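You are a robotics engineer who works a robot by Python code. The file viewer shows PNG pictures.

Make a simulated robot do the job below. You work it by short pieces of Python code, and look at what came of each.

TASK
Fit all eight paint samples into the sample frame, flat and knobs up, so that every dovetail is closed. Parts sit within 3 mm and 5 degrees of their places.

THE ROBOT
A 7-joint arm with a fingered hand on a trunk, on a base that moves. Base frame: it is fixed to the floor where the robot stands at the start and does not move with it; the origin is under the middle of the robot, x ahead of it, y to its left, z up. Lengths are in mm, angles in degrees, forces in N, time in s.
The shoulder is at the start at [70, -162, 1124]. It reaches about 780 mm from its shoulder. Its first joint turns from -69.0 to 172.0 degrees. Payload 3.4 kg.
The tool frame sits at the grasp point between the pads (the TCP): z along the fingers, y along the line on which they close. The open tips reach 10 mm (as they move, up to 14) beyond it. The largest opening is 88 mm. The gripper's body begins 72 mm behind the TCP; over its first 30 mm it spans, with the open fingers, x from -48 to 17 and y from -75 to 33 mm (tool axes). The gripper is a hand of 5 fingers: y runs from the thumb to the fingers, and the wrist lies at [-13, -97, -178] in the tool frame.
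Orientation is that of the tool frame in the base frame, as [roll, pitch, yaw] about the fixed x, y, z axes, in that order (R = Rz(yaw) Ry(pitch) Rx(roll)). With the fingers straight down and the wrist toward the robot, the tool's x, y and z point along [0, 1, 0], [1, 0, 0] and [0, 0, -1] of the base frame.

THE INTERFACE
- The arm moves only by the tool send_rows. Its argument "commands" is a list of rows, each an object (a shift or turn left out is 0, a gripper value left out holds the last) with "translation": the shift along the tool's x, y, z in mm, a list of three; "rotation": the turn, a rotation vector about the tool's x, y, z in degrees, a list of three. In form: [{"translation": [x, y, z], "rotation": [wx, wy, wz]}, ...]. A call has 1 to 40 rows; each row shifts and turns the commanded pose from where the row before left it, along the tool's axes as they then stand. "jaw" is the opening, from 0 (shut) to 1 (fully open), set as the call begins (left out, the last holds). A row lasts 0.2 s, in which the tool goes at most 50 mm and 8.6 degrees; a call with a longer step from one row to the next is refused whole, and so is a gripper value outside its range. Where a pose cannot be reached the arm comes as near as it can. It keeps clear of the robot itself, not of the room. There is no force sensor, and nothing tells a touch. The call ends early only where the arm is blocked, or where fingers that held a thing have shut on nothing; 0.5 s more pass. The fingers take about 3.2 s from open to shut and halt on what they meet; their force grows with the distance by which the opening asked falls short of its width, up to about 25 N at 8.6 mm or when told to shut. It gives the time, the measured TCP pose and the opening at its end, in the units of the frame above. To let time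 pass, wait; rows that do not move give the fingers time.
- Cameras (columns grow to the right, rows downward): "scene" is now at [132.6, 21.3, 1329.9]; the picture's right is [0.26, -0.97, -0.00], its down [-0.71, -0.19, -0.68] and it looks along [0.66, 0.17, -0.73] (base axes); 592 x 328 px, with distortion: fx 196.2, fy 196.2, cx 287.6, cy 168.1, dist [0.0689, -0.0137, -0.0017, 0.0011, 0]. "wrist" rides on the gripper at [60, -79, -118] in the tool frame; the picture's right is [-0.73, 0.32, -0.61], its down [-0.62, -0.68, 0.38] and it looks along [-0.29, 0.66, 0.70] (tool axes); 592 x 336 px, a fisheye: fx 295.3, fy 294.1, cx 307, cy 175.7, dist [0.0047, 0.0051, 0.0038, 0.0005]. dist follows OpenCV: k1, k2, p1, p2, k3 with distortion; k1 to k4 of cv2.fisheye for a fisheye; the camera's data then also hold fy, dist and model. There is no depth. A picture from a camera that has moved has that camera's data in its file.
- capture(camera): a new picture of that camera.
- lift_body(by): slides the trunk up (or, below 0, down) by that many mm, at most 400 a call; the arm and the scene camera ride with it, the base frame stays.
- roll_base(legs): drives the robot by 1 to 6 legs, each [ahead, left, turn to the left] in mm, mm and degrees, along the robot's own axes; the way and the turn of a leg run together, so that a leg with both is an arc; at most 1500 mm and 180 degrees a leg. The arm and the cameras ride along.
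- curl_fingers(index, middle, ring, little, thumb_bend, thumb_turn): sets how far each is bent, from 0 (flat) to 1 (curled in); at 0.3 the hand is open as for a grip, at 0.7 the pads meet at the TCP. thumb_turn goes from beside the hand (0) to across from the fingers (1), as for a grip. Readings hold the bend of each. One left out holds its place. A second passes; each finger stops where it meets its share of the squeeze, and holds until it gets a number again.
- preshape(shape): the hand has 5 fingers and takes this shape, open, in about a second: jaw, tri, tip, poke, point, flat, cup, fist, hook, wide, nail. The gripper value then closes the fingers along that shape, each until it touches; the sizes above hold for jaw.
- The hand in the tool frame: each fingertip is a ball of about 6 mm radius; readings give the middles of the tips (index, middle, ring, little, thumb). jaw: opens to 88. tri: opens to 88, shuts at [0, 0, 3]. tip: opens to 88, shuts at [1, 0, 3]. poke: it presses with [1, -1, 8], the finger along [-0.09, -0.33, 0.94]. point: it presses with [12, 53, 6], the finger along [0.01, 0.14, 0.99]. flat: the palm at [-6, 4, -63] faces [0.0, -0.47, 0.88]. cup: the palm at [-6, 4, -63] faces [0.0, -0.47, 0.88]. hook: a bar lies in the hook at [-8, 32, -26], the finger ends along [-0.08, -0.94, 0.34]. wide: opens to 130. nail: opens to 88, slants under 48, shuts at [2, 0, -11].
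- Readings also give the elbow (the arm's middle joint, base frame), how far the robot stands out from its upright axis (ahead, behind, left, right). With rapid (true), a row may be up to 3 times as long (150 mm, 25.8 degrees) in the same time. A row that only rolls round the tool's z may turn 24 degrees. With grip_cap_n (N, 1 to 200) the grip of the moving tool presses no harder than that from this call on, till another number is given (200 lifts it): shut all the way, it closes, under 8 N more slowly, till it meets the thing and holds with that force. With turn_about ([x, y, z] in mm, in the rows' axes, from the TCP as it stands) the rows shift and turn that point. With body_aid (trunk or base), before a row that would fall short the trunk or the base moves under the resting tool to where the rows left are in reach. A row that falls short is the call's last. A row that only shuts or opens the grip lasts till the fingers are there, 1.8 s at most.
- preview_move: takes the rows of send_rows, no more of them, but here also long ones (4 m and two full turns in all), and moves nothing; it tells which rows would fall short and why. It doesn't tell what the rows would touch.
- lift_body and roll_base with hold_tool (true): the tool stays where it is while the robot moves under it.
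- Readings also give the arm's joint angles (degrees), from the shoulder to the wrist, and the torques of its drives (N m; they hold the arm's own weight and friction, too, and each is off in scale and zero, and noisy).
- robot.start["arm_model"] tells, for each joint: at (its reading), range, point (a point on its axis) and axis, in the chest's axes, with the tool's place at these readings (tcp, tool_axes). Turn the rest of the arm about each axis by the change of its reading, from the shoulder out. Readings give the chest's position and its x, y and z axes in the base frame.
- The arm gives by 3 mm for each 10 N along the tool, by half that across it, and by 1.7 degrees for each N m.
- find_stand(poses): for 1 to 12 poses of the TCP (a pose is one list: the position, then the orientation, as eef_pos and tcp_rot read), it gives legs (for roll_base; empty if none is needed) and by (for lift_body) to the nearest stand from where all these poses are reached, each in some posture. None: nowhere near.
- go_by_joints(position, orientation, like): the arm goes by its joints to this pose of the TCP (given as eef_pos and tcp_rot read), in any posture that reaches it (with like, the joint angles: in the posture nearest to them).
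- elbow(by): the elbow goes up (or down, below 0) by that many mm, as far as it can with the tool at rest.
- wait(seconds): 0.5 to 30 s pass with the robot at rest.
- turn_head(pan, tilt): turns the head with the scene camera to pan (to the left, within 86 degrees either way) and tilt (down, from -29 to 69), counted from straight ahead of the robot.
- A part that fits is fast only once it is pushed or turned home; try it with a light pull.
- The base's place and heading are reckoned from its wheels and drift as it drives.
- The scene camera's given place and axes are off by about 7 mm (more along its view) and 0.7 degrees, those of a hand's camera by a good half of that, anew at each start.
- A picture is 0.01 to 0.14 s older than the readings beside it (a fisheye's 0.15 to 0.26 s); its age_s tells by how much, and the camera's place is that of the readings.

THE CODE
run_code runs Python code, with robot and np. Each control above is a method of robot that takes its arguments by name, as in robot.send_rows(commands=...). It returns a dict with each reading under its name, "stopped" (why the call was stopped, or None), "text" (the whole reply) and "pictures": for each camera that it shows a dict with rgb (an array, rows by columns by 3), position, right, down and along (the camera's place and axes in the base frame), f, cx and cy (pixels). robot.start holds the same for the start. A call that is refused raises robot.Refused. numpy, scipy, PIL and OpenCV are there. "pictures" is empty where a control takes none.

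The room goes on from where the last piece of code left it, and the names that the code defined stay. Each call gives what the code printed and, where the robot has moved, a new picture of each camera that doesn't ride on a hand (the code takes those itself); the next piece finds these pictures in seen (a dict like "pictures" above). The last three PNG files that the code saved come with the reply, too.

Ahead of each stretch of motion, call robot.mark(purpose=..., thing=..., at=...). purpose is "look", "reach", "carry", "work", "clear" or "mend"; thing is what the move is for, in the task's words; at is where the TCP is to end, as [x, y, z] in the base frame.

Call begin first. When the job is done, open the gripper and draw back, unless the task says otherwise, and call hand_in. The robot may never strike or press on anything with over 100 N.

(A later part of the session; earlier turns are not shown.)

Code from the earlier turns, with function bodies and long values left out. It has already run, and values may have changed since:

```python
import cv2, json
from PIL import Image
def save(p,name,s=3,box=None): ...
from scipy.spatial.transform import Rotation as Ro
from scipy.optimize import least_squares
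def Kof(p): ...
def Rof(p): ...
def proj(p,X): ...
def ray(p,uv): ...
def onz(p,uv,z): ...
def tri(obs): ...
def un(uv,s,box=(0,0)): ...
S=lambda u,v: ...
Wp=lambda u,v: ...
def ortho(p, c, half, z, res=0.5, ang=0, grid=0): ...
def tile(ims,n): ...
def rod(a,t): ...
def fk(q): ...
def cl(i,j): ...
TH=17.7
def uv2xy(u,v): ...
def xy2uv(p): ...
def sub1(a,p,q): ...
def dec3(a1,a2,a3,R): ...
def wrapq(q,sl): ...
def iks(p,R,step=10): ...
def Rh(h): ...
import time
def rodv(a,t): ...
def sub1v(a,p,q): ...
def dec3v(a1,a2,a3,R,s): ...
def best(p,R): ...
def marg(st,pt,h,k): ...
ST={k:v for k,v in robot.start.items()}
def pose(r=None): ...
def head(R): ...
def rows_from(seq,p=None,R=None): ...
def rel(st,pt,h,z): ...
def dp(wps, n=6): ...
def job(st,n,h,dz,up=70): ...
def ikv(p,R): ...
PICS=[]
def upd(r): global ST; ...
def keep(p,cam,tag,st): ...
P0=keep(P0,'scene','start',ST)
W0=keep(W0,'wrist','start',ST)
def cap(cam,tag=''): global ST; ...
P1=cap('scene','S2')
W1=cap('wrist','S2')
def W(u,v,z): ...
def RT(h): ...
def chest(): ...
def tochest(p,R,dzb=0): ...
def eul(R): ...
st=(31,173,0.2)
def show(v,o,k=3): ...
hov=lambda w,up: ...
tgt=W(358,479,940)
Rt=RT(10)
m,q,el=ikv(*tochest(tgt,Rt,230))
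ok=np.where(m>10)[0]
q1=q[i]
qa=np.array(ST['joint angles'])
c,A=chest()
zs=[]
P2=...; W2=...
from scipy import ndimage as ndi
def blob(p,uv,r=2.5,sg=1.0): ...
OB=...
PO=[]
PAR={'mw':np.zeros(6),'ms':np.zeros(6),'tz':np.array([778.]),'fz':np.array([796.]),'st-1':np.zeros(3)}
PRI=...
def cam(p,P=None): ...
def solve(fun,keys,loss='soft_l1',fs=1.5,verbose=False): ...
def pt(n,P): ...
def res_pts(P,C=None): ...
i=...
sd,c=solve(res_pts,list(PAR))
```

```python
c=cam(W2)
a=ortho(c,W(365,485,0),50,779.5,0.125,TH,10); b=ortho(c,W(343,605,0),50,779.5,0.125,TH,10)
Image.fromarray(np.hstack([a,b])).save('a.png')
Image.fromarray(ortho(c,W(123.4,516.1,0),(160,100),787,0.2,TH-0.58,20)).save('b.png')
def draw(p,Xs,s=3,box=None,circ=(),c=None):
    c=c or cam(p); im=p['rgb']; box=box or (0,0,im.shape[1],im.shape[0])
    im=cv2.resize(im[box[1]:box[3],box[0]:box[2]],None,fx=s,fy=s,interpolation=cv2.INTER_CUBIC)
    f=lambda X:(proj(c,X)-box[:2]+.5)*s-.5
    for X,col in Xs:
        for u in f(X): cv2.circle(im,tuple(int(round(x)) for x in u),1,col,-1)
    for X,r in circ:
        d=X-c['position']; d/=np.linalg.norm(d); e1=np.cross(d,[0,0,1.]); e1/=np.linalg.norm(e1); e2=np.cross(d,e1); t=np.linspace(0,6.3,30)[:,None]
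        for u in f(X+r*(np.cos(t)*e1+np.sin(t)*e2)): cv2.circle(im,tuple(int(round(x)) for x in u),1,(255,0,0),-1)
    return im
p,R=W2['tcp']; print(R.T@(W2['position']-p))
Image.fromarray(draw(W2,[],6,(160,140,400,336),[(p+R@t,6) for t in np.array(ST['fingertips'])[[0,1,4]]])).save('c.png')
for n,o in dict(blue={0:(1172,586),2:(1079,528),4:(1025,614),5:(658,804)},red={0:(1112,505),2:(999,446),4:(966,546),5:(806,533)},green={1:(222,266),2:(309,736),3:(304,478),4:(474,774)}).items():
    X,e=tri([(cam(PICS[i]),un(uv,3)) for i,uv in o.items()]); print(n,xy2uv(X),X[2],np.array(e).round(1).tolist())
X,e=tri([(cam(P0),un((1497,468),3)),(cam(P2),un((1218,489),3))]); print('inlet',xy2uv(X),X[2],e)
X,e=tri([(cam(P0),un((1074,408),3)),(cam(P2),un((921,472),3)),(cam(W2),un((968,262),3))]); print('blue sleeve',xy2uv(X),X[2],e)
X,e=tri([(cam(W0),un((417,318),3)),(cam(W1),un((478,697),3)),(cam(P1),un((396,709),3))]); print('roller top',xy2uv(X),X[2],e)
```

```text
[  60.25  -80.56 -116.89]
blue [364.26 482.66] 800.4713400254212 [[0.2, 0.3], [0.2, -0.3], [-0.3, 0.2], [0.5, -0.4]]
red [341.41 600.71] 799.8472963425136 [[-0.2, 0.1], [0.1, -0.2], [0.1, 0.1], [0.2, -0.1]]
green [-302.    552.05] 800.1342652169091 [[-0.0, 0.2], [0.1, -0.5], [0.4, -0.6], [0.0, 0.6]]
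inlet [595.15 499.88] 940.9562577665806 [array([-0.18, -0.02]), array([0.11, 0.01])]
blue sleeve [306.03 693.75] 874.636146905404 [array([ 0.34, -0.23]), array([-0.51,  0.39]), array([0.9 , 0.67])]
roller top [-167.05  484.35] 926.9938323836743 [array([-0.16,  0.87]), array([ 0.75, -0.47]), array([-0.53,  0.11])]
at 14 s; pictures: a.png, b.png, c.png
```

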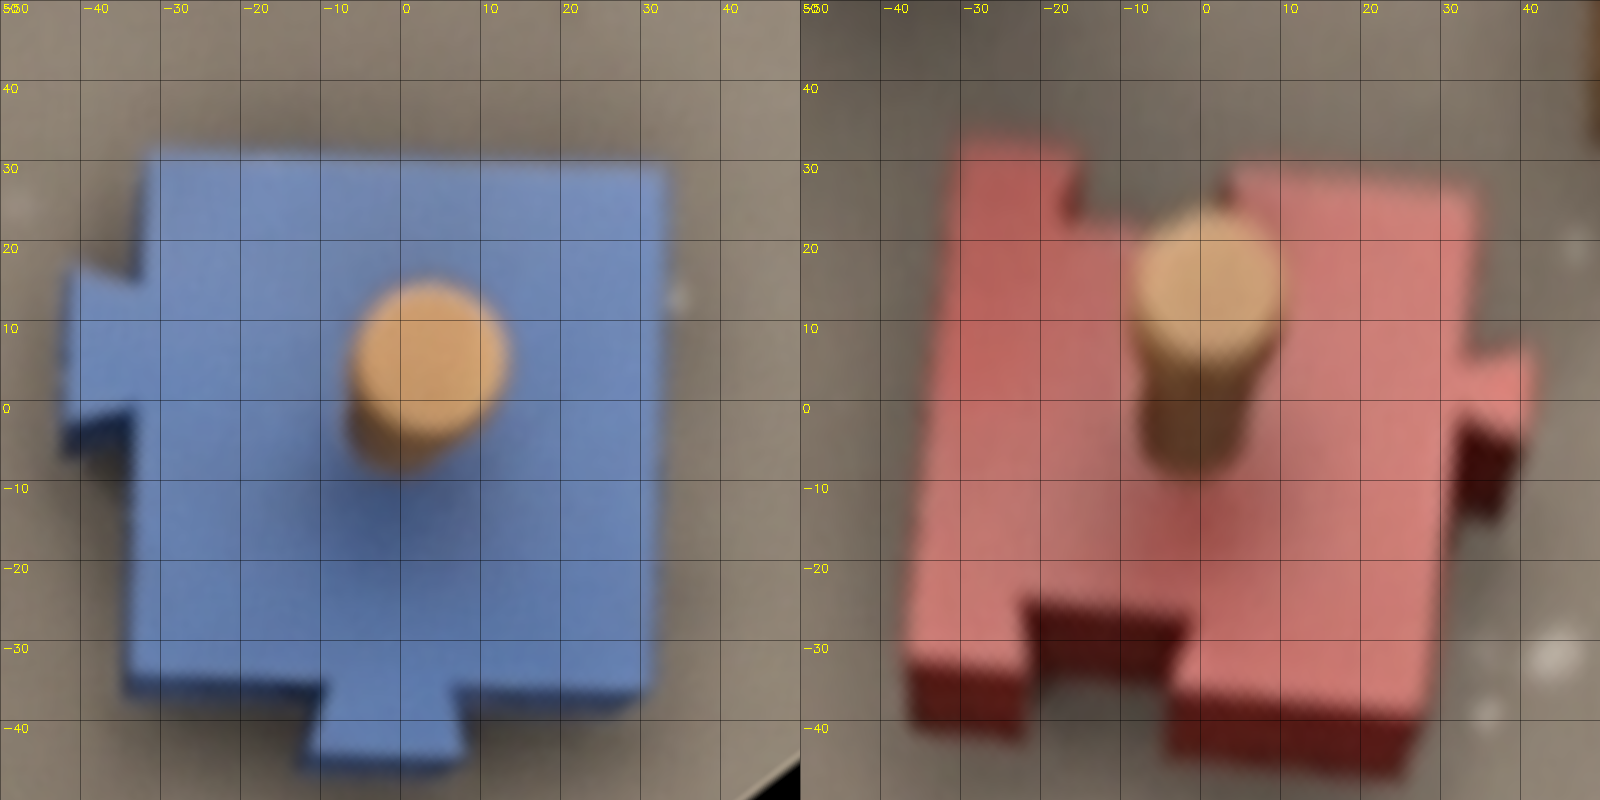

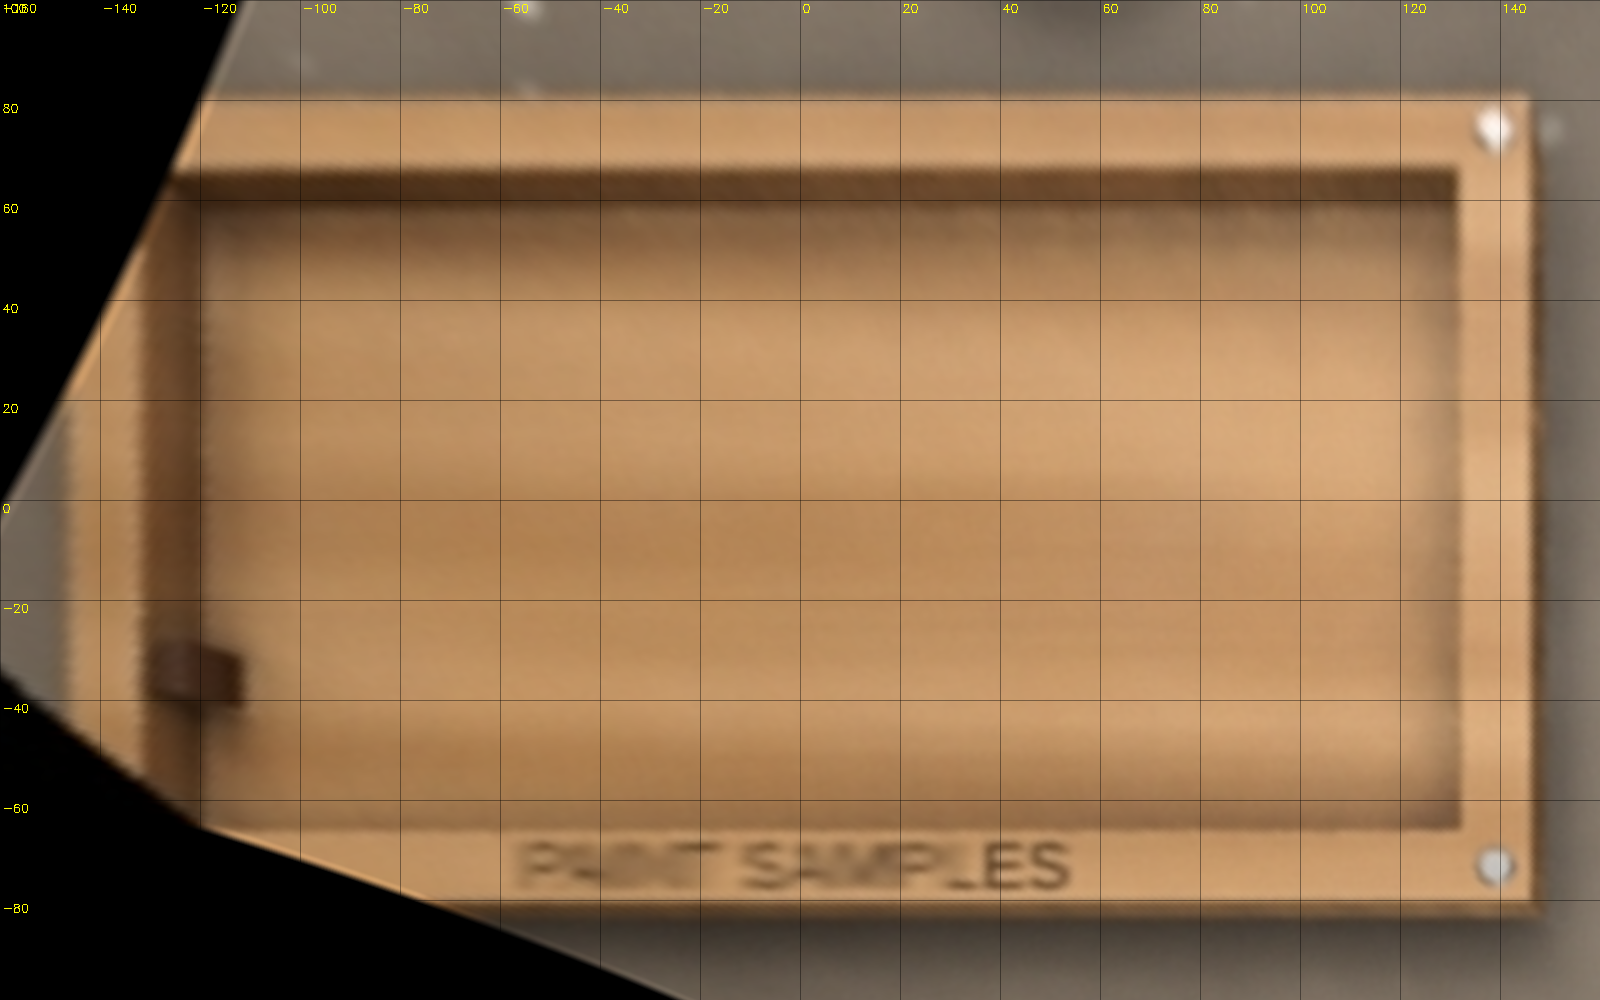

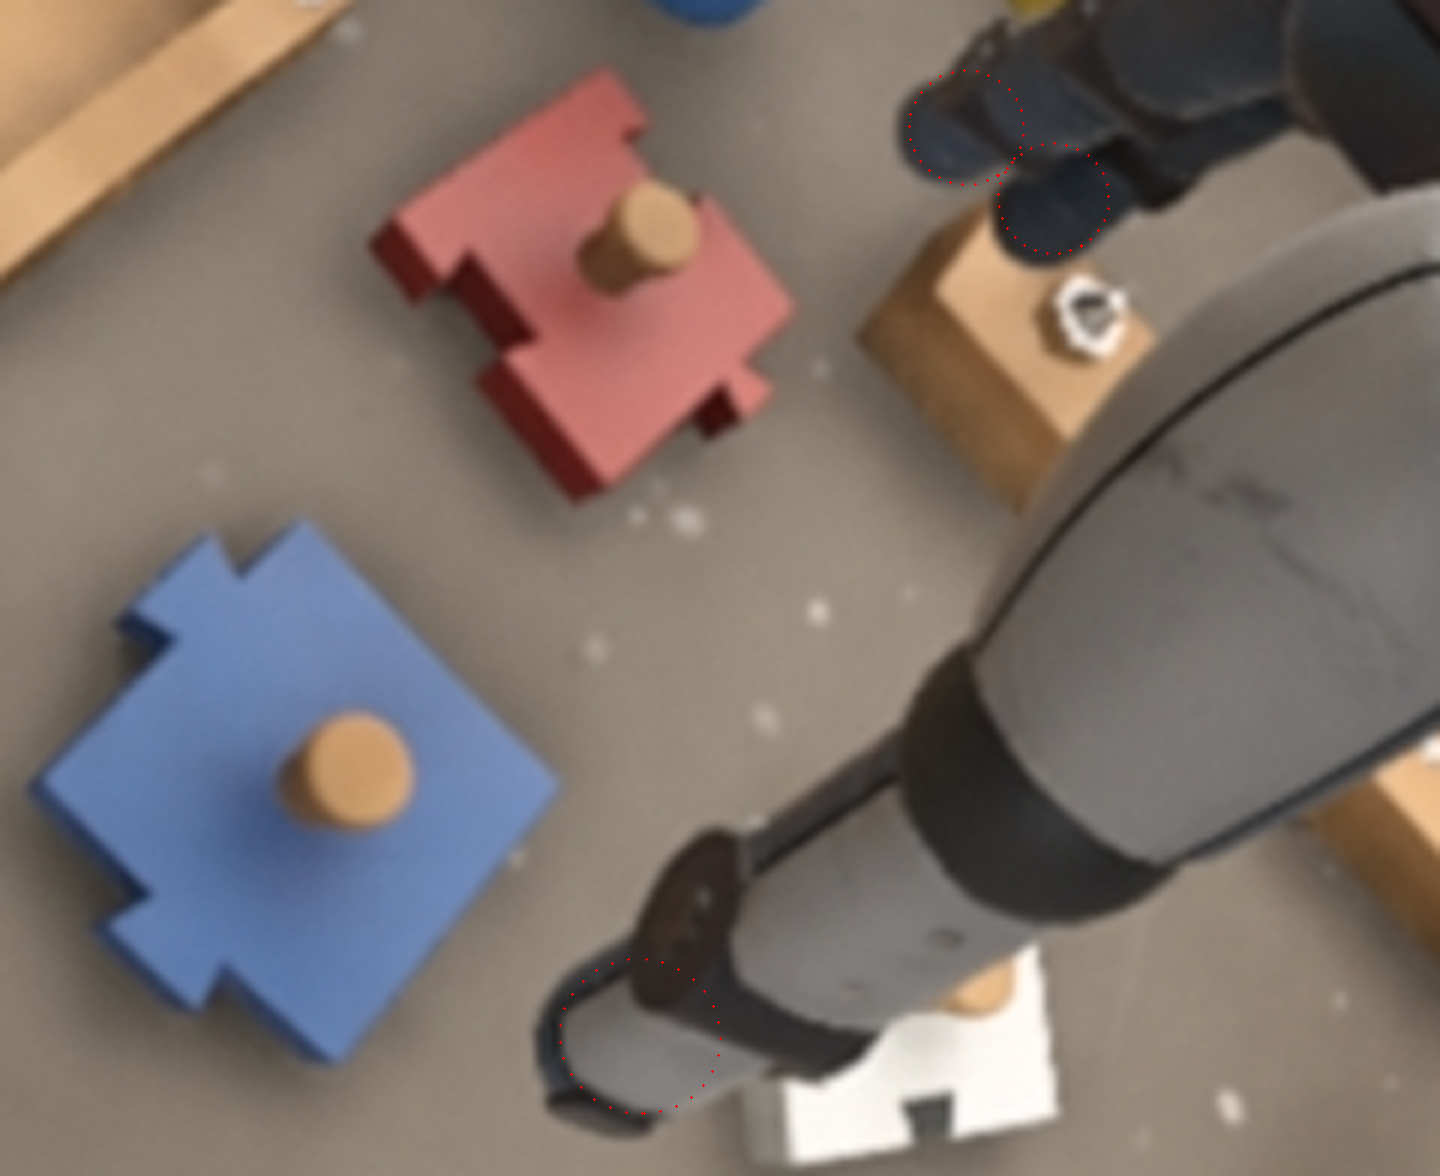

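```python
a_=np.radians(TH); TM=np.array([[np.sin(a_),np.cos(a_),0],[-np.cos(a_),np.sin(a_),0],[0,0,1.]])  # table -> base
def Rz(d): return rod([0,0,1.],np.radians(d))
# side: (tab 1/socket -1, offset along final x or y in units, large?)
FE=dict(white=dict(W=(-1,0,0),N=(-1,-1,1),E=(1,0,0)),green=dict(W=(-1,0,0),N=(-1,-1,1),E=(1,-1,1)),red=dict(W=(-1,-1,1),N=(1,-1,0),E=(-1,-1,1)),yellow=dict(W=(1,-1,1),N=(1,1,1)),
 blue=dict(S=(1,-1,1),E=(1,0,1)),pink=dict(W=(-1,0,1),S=(1,-1,1),E=(1,1,1)),grey=dict(W=(-1,1,1),S=(-1,-1,0),E=(1,1,1)),teal=dict(W=(-1,1,1),S=(-1,1,1)))
CELL=dict(white=(0,0),green=(1,0),red=(2,0),yellow=(3,0),blue=(0,1),pink=(1,1),grey=(2,1),teal=(3,1))
# half, offset, tab depth, socket depth, tab half L, tab half S, socket extra, flare, thickness
PAR['sh']=np.array([32.7,8.2,9,9,8.75,4.7,1.0,2.,12.]); PRI['sh']=(PAR['sh'].copy(),np.array([1,1,1,1,1,1,1,.5,1.5]))
def poly(n,P):
    a,of,td,sd_,wl,ws,ex,fl,_=P['sh']; out=[]
    for s,nn in(('S',(0,-1)),('E',(1,0)),('N',(0,1)),('W',(-1,0))):
        nn=np.array(nn,float); t=np.array([-nn[1],nn[0]]); out.append(a*nn-a*t)
        if s in FE[n]:
            k,o,L=FE[n][s]; c=a*nn+np.abs(t)*o*of; w=(wl if L else ws)+(ex if k<0 else 0); d=td if k>0 else -sd_
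            out+=[c-t*(w-fl/2),c-t*(w+fl/2)+nn*d,c+t*(w+fl/2)+nn*d,c+t*(w-fl/2)]
    return np.array(out)
PAR['fr']=np.array([123.4,516.3,-.58,787.]); PAR['fd']=np.array([132.2,66.2,14.3,10.]); PAR['eb']=np.zeros(2); PRI['eb']=(np.zeros(2),np.ones(2)*.5); PRI['fd']=(PAR['fd'].copy(),np.ones(4)*3)
for n,x in dict(blue=(364.5,482.6,-91.6),red=(341.4,601,-96),green=(-302,552,112),white=(487,540,131.6),yellow=(404,812,-94),grey=(287,785,178),pink=(-322,730,0),teal=(-306,842,180)).items(): PAR['o'+n]=np.array(x,float)
def loop(V): return np.stack([V,np.roll(V,-1,0)],1)
def opose(key,P):
    x=P[key]
    if len(x)==6: return x[:3],Ro.from_rotvec([x[4],x[5],0],degrees=True).as_matrix()@Rz(x[3])
    z=P['tz'][0]+P['sh'][8] if key[0]=='o' else P['fr'][3]-P['fd'][3]+P['sh'][8]
    return np.r_[x[:2],z],Rz(x[2])
def nm(key): return key[1:].split('_')[0]
def segs(key,P):
    # segments (n,2,3) in base coordinates, material on the left; first the top edges, then the bottom ones
    if key=='fr':
        a,b,w,d=P['fd']; sq=np.array([[-1,-1],[1,-1],[1,1],[-1,1.]])
        top=np.concatenate([loop(np.c_[sq*[a+w,b+w],np.zeros(4)]),loop(np.c_[sq[::-1]*[a,b],np.zeros(4)])])
        bot=top.copy(); bot[:4,:,2]=P['tz'][0]-P['fr'][3]; bot[4:,:,2]=-d
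        t=np.r_[P['fr'][:2],P['fr'][3]]; R=Rz(P['fr'][2])
    else:
        V=poly(nm(key),P); top=loop(np.c_[V,np.zeros(len(V))]); bot=top-[0,0,P['sh'][8]]; t,R=opose(key,P)
    return (np.concatenate([top,bot])@R.T+t)@TM.T
def outline(key,P=None,step=1.5,bottom=False):
    s=segs(key,P or PAR); s=s if bottom else s[:len(s)//2]
    return np.concatenate([np.linspace(a,b,max(2,int(np.linalg.norm(b-a)/step))) for a,b in s])
def hsv(c): return cv2.cvtColor(np.clip(c,0,255).astype(np.float32).reshape(-1,1,3)/255,cv2.COLOR_RGB2HSV).reshape(-1,3)
def iscol(n,c):
    h,s,v=hsv(c).T; hd=lambda a:np.abs((h-a+180)%360-180)
    return dict(r=(hd(28)<9)&(s>.3)&(v>.4),blue=(hd(220)<16)&(s>.22)&(v>.33),red=(hd(0)<10)&(s>.3)&(v>.33),green=(hd(105)<25)&(s>.22)&(v>.2),yellow=(hd(51)<10)&(s>.38)&(v>.4),
      pink=(hd(346)<14)&(s>.15)&(v>.4),teal=(hd(178)<18)&(s>.25)&(v>.18),white=(s<.16)&(v>.66),grey=(s<.13)&(v>.25))[n]
def measure(p,key,w=3.,P=None,c=None,bottom=False,skip=None):
    P=P or PAR; c=c or cam(p,P); S_=segs(key,P); n=len(S_)//2; I=[];T=[]
    if 'sp' not in p: p['sp']=[ndi.spline_filter(ndi.gaussian_filter(p['rgb'][...,k].astype(float),.5)) for k in range(3)]
    for i,(a,b) in enumerate(S_ if bottom else S_[:n]):
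        if skip and i in skip: continue
        if min((a-c['position'])@c['along'],(b-c['position'])@c['along'])<(-100 if p['cam']=='wrist' else 100): continue
        L=np.linalg.norm(np.diff(proj(c,[a,b]),axis=0))
        if L<4.5: continue
        k=max(1,min(40,int((L-4)/2.5))); t=(2+(np.arange(k)+.5)/k*(L-4))/L; I+=[i]*k; T+=list(t)
    if not I: return None
    I=np.array(I);T=np.array(T); A=S_[I,0];D=S_[I,1]-A; X=A+D*T[:,None]; D/=np.linalg.norm(D,axis=1,keepdims=True)
    out=np.cross(D,[0,0,1.]); uv=proj(c,X); tg=proj(c,X+D*.2)-uv; tg/=np.linalg.norm(tg,axis=1,keepdims=True); N=np.c_[tg[:,1],-tg[:,0]]; N*=np.sign(((proj(c,X+out*.2)-uv)*N).sum(1))[:,None]
    isb=I>=n; J=(I+n)%(2*n); wall=((proj(c,S_[J,0]+(S_[J,1]-S_[J,0])*T[:,None])-uv)*N).sum(1)*np.where(isb,-1,1)
    s=np.arange(-w-3,w+3.01,.25); G=uv[:,None]+N[:,None]*s[None,:,None]
    prof=np.mean([np.stack([ndi.map_coordinates(sp,[G[...,1]+o*tg[:,1:],G[...,0]+o*tg[:,:1]],prefilter=False,mode='nearest') for sp in p['sp']],-1) for o in(-.8,0,.8)],0)
    g=np.linalg.norm(np.gradient(prof,axis=1),axis=2)*4; H,Wd=p['rgb'].shape[:2]; col=iscol(nm(key),prof.reshape(-1,3)).reshape(g.shape); R=[]
    for k in range(len(I)):
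        if not(4<uv[k,0]<Wd-5 and 4<uv[k,1]<H-5): continue
        if (isb[k] and wall[k]<4) or (not isb[k] and .3<wall[k]<2.5): continue
        pk=[j for j in range(12,len(s)-12) if g[k,j]>=g[k,j-1] and g[k,j]>g[k,j+1] and g[k,j]>9 and (isb[k] or col[k,j-7])]
        if not pk: continue
        j=max(pk,key=lambda j:g[k,j]*np.exp(-.5*(s[j]/w)**2)); o=s[j]+.125*(g[k,j-1]-g[k,j+1])/(g[k,j-1]-2*g[k,j]+g[k,j+1])
        li,lo=prof[k,j-7].mean(),prof[k,j+7].mean()
        if lo<6: continue
        R.append((I[k],T[k],*(uv[k]+N[k]*o),*N[k],(li-lo)/(li+lo)))
    return np.array(R) if R else None
def res_edge(p,key,E,P,c=None,S_=None):
    c=c or cam(p,P); S_=segs(key,P) if S_ is None else S_; I=E[:,0].astype(int); X=S_[I,0]+(S_[I,1]-S_[I,0])*E[:,1:2]
    return (((proj(c,X)-E[:,2:4])*E[:,4:6]).sum(1)+P['eb'][int(p['cam']=='scene')]*E[:,6])/(.3 if p['cam']=='wrist' else .45)
def fit(key,pics,ws=(5,3,2),skip=None):
    C=[cam(p) for p in pics]
    for w in ws:
        Es=[measure(p,key,w,c=c,skip=skip) for p,c in zip(pics,C)]
        f=lambda P:np.concatenate([res_edge(p,key,E,P,c) for p,E,c in zip(pics,Es,C) if E is not None])
        sd,_=solve(f,[key],'cauchy' if w<=3 else 'soft_l1')
    r=f(PAR); print(key,PAR[key],'sd',sd[key],'n',len(r),'mad px %.2f'%(np.median(np.abs(r))*.3)); return Es
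EO={}
def res_all(P):
    ids={i for _,i,_ in PO}|{i for i,_ in EO}; C={i:cam(PICS[i],P) for i in ids}; SS={k:segs(k,P) for k in {k for _,k in EO}}
    return np.concatenate([res_pts(P,C)]+[res_edge(PICS[i],k,E,P,C[i],SS[k]) for (i,k),E in EO.items() if E is not None])
USE={'fr':[0,1,2,3,4,5],'oblue':[0,2,4,5],'ored':[0,2,4,5],'ogreen':[1,2,3,4],'opink':[1,2,3,4],'oteal':[1,2,3,4],'owhite':[0,2,5],'oyellow':[2,4,5],'ogrey':[2,4,5]}
for k,ids in USE.items(): fit(k,[PICS[i] for i in ids],(5,4,3,2))
def BA(extra=(),show=('mw','ms','tz','fr','fd','sh','eb')):
    t=time.time()
    for k,ids in USE.items():
        for i in ids: EO[i,k]=measure(PICS[i],k,1.5,bottom=PICS[i]['cam']=='wrist')
    ids={i for _,i,_ in PO}|{i for i,_ in EO}
    for i in ids:
        if 'j%d'%i not in PAR: PAR['j%d'%i]=np.zeros(6)
        PRI['j%d'%i]=(np.zeros(6),np.r_[[JS[0]]*3,[JS[1]]*3])
    keys=['mw','ms','tz','fz','fd','sh','eb']+[k for k in PAR if k[:2]=='st' or k[0]=='p']+list(USE)+['j%d'%i for i in sorted(ids)]
    sd,c=solve(res_all,keys,'cauchy')
    for k in list(show)+list(extra): print(k,PAR[k],sd[k])
    print('cost',c,'time',time.time()-t)
JS=(.4,.08)
BA([k for k in USE if k!='fr'])
Image.fromarray(draw(W2,[(outline(k,step=3),(255,255,0)) for k in USE],3)).save('a.png')
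Image.fromarray(draw(P1,[(outline(k,step=4),(255,0,255)) for k in USE],5,(80,80,400,280))).save('b.png')
```

```text
fr [123.35 516.25  -0.49 786.87] sd [0.03 0.04 0.02 0.06] n 872 mad px 0.10
oblue [364.66 482.45 -91.85] sd [0.07 0.05 0.11] n 102 mad px 0.14
ored [342.04 601.68 -96.12] sd [0.08 0.08 0.17] n 72 mad px 0.09
ogreen [-302.09  552.39  112.09] sd [0.11 0.1  0.22] n 89 mad px 0.15
opink [-322.22  727.79    1.58] sd [0.18 0.14 0.32] n 68 mad px 0.07
oteal [-302.07  836.31  178.33] sd [0.21 0.18 0.5 ] n 60 mad px 0.07
owhite [480.72 533.27 130.91] sd [0.15 0.16 0.38] n 39 mad px 0.13
oyellow [398.07 808.38 -93.14] sd [1.74 0.97 2.87] n 12 mad px 0.22
ogrey [293.18 784.3  183.82] sd [0.27 0.51 0.82] n 17 mad px 0.13
mw [ 0.65  1.14 -1.45  0.2   0.04  0.02] [2.26 1.48 2.12 0.08 0.08 0.09]
ms [ 3.15  1.06 12.23 -0.1  -0.04  0.02] [1.57 2.11 2.48 0.1  0.08 0.1 ]
tz [767.17] [2.75]
fr [123.87 516.71  -0.44 786.78] [1.5  1.48 0.1  2.73]
fd [132.37  66.37  13.84  12.06] [0.2  0.12 0.07 0.13]
sh [32.37  8.07  8.73  8.89  8.67  4.41  1.37  2.1  14.28] [0.08 0.11 0.18 0.11 0.13 0.22 0.21 0.44 0.17]
eb [0.39 0.13] [0.08 0.12]
oblue [364.9  482.51 -91.84] [1.58 1.53 0.15]
ored [342.28 600.71 -96.09] [1.53 1.52 0.18]
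ogreen [-301.    551.49  112.19] [1.6  1.64 0.22]
opink [-320.93  725.82    1.57] [1.58 1.77 0.32]
oteal [-301.19  833.89  178.27] [1.56 1.89 0.47]
owhite [479.85 533.13 130.36] [1.66 1.59 0.37]
oyellow [398.48 806.28 -89.23] [2.29 1.76 0.96]
ogrey [293.68 781.52 184.12] [1.51 1.69 0.77]
cost 251.62048577225585 time 5.458232402801514
at 14 s; pictures: a.png, b.png
```

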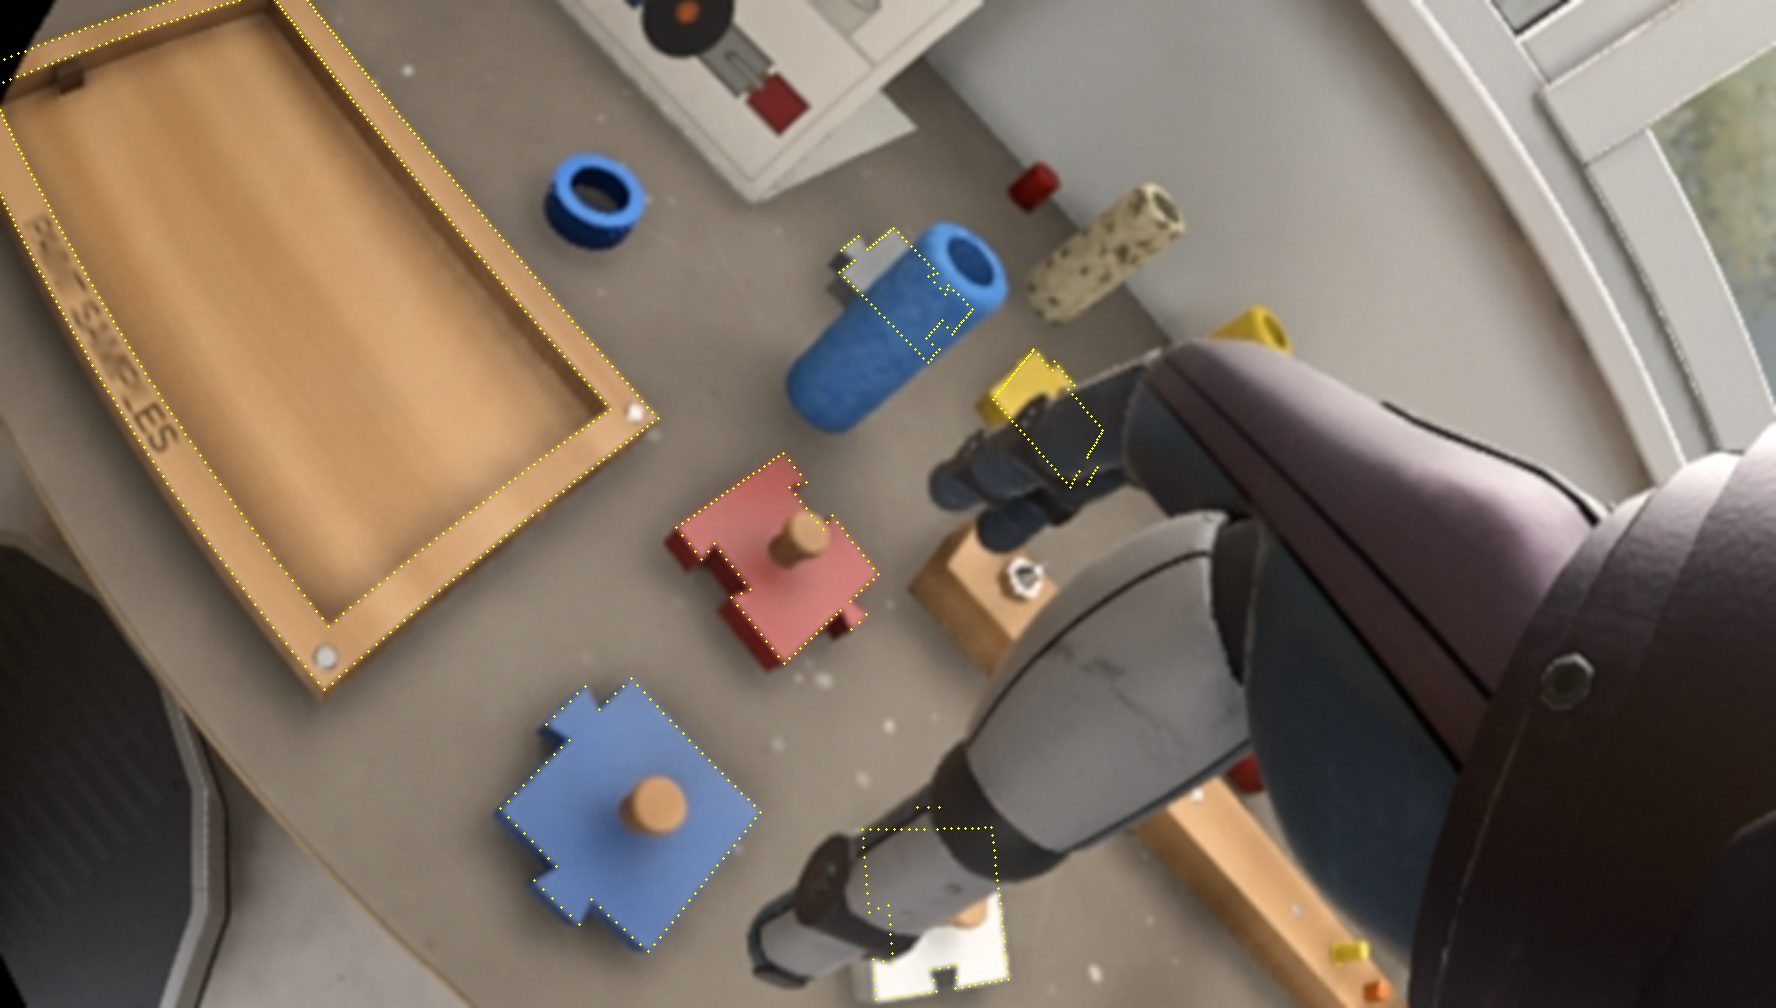

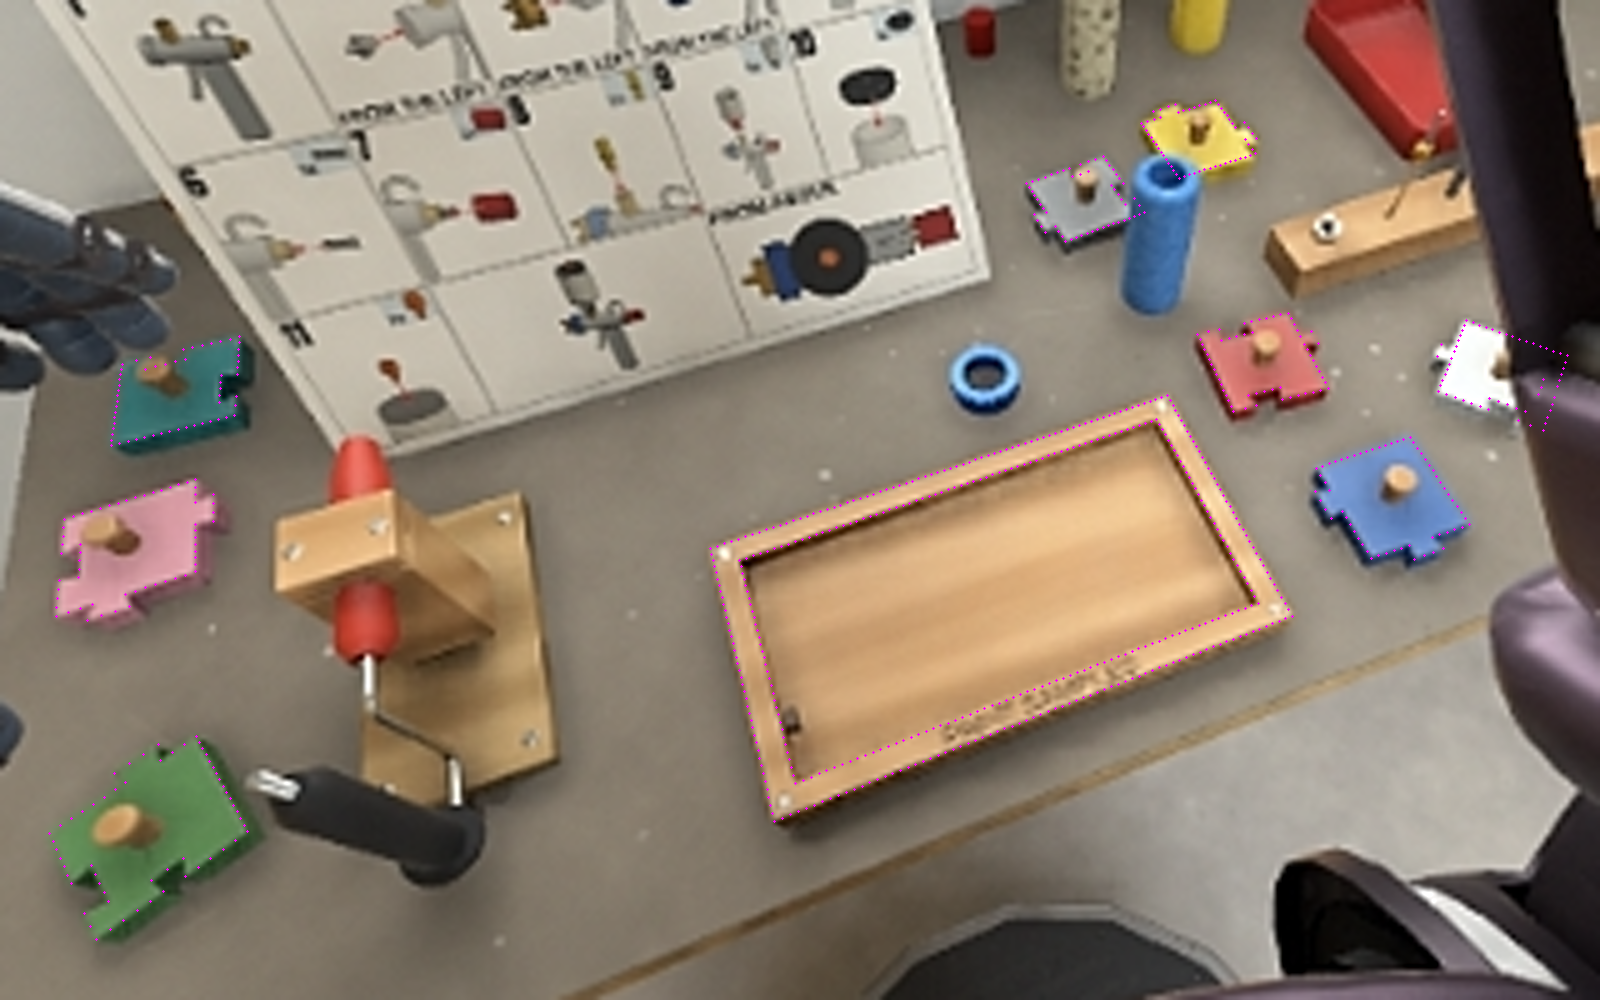

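```python
from scipy.spatial.transform import Slerp
def camtool():
    Ws=[w for w in PICS if w['cam']=='wrist']
    t=np.mean([w['tcp'][1].T@(w['position']-w['tcp'][0]) for w in Ws],0); t=np.clip(t,[59.5,-79.5,-118.5],[60.5,-78.5,-117.5])
    return t,Ro.from_matrix([w['tcp'][1].T@Rof(w) for w in Ws]).mean().as_matrix()
def tcp_cam(w):
    t,Rc=camtool(); R=Rof(w)@Rc.T; return w['position']-R@t,R
CMD=(tgt.copy(),Rt.copy())
def plan(wps,v=40,om=8.0,start=None,smooth=0.6):
    # wps: (pos, R) list, turns of under 180 degrees between them; rounded corners, eased ends
    P_=[start or CMD]+list(wps); pos=np.array([p for p,_ in P_]); rot=Ro.from_matrix([R for _,R in P_])
    d=np.maximum(np.maximum(np.linalg.norm(np.diff(pos,axis=0),axis=1)/v,np.degrees((rot[:-1].inv()*rot[1:]).magnitude())/om),1e-3); s=np.r_[0,np.cumsum(d)]
    n=int(np.ceil(s[-1]+(1 if s[-1]>1.5 else 0))); w=np.ones(n)
    if n>2: w[0]=w[-1]=.5
    u=np.minimum(np.cumsum(w)/w.sum()*s[-1],s[-1]); sl=Slerp(s,rot); out=[]
    for x in u:
        r=min(smooth,x,s[-1]-x); xs=x+np.linspace(-r,r,9)
        out.append((np.array([np.interp(xs,s,pos[:,k]).mean() for k in range(3)]),sl(x).as_matrix()))
    return out
def go(wps,v=40,om=8.0,hold=0,dry=False,seq=None,**kw):
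    global CMD
    seq=seq or plan(wps,v,om); rows=rows_from(seq,*CMD)+[{}]*hold
    if dry: print(len(rows),robot.preview_move(commands=rows)['text']); return seq
    r=upd(robot.send_rows(commands=rows,**kw)); CMD=(seq[-1][0].copy(),seq[-1][1].copy())
    p,R=pose(); e=p-CMD[0]; er=Ro.from_matrix(R@CMD[1].T).as_rotvec(degrees=True); print('rows',len(rows),'err',e,er)
    if r['stopped'] or np.linalg.norm(e)>6 or np.linalg.norm(er)>2.5: print(r['text']); raise RuntimeError('move fell short')
    return r
def tab(p): return TM.T@p
def look(tag=''):
    time.sleep(.3); w=cap('wrist',tag); p,R=tcp_cam(w)
    print('pic',w['id'],'tcp by cam',tab(p),'-cmd',tab(p-CMD[0]),tab(Ro.from_matrix(R@CMD[1].T).as_rotvec(degrees=True)),'reading-cmd',tab(w['tcp'][0]-CMD[0]))
    return w
print(tab(tcp_cam(W2)[0]))
o=PAR['oblue']
go([(W(o[0],o[1],828),RT(10))],v=25,jaw=0.42)
W3=look('near blue'); print(ST['fingertips'],ST['bend'])
Image.fromarray(draw(W3,[(outline(k,step=3),(255,255,0)) for k in USE],3)).save('a.png')
p,R=tcp_cam(W3)
Image.fromarray(draw(W3,[],8,(190,160,380,336),[(p+R@t,6) for t in np.array(ST['fingertips'])[[0,1,4]]])).save('b.png')
```

```text
[357.92 478.61 940.06]
t 15.3 stop None pos [570.7, -199.9, 827.8] rot [180.0, -0.3, 117.6] gap 36.4 q [-26.6, 49.0, -10.3, 95.7, 38.3, -23.1, 6.1] chest [174.3, 21.4, 1353.3] base [174.6, 23.4, 17.9]
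rows 6 err [ 0.09  1.03 -0.2 ] [ 0.27  0.14 -0.1 ]
pic 6 tcp by cam [364.59 482.02 828.06] -cmd [-0.31 -0.48  0.06] [ 0.06  0.29 -0.1 ] reading-cmd [-0.95  0.4  -0.2 ]
[[7.3, 24.0, 2.2], [-6.8, 23.6, 3.2], [-20.5, -5.7, -45.8], [-29.9, -7.4, -51.8], [-0.7, -25.4, 2.7]] [0.53, 0.53, 0.95, 0.96, 0.53, 1.0]
at 15 s; pictures: scene, a.png, b.png
```

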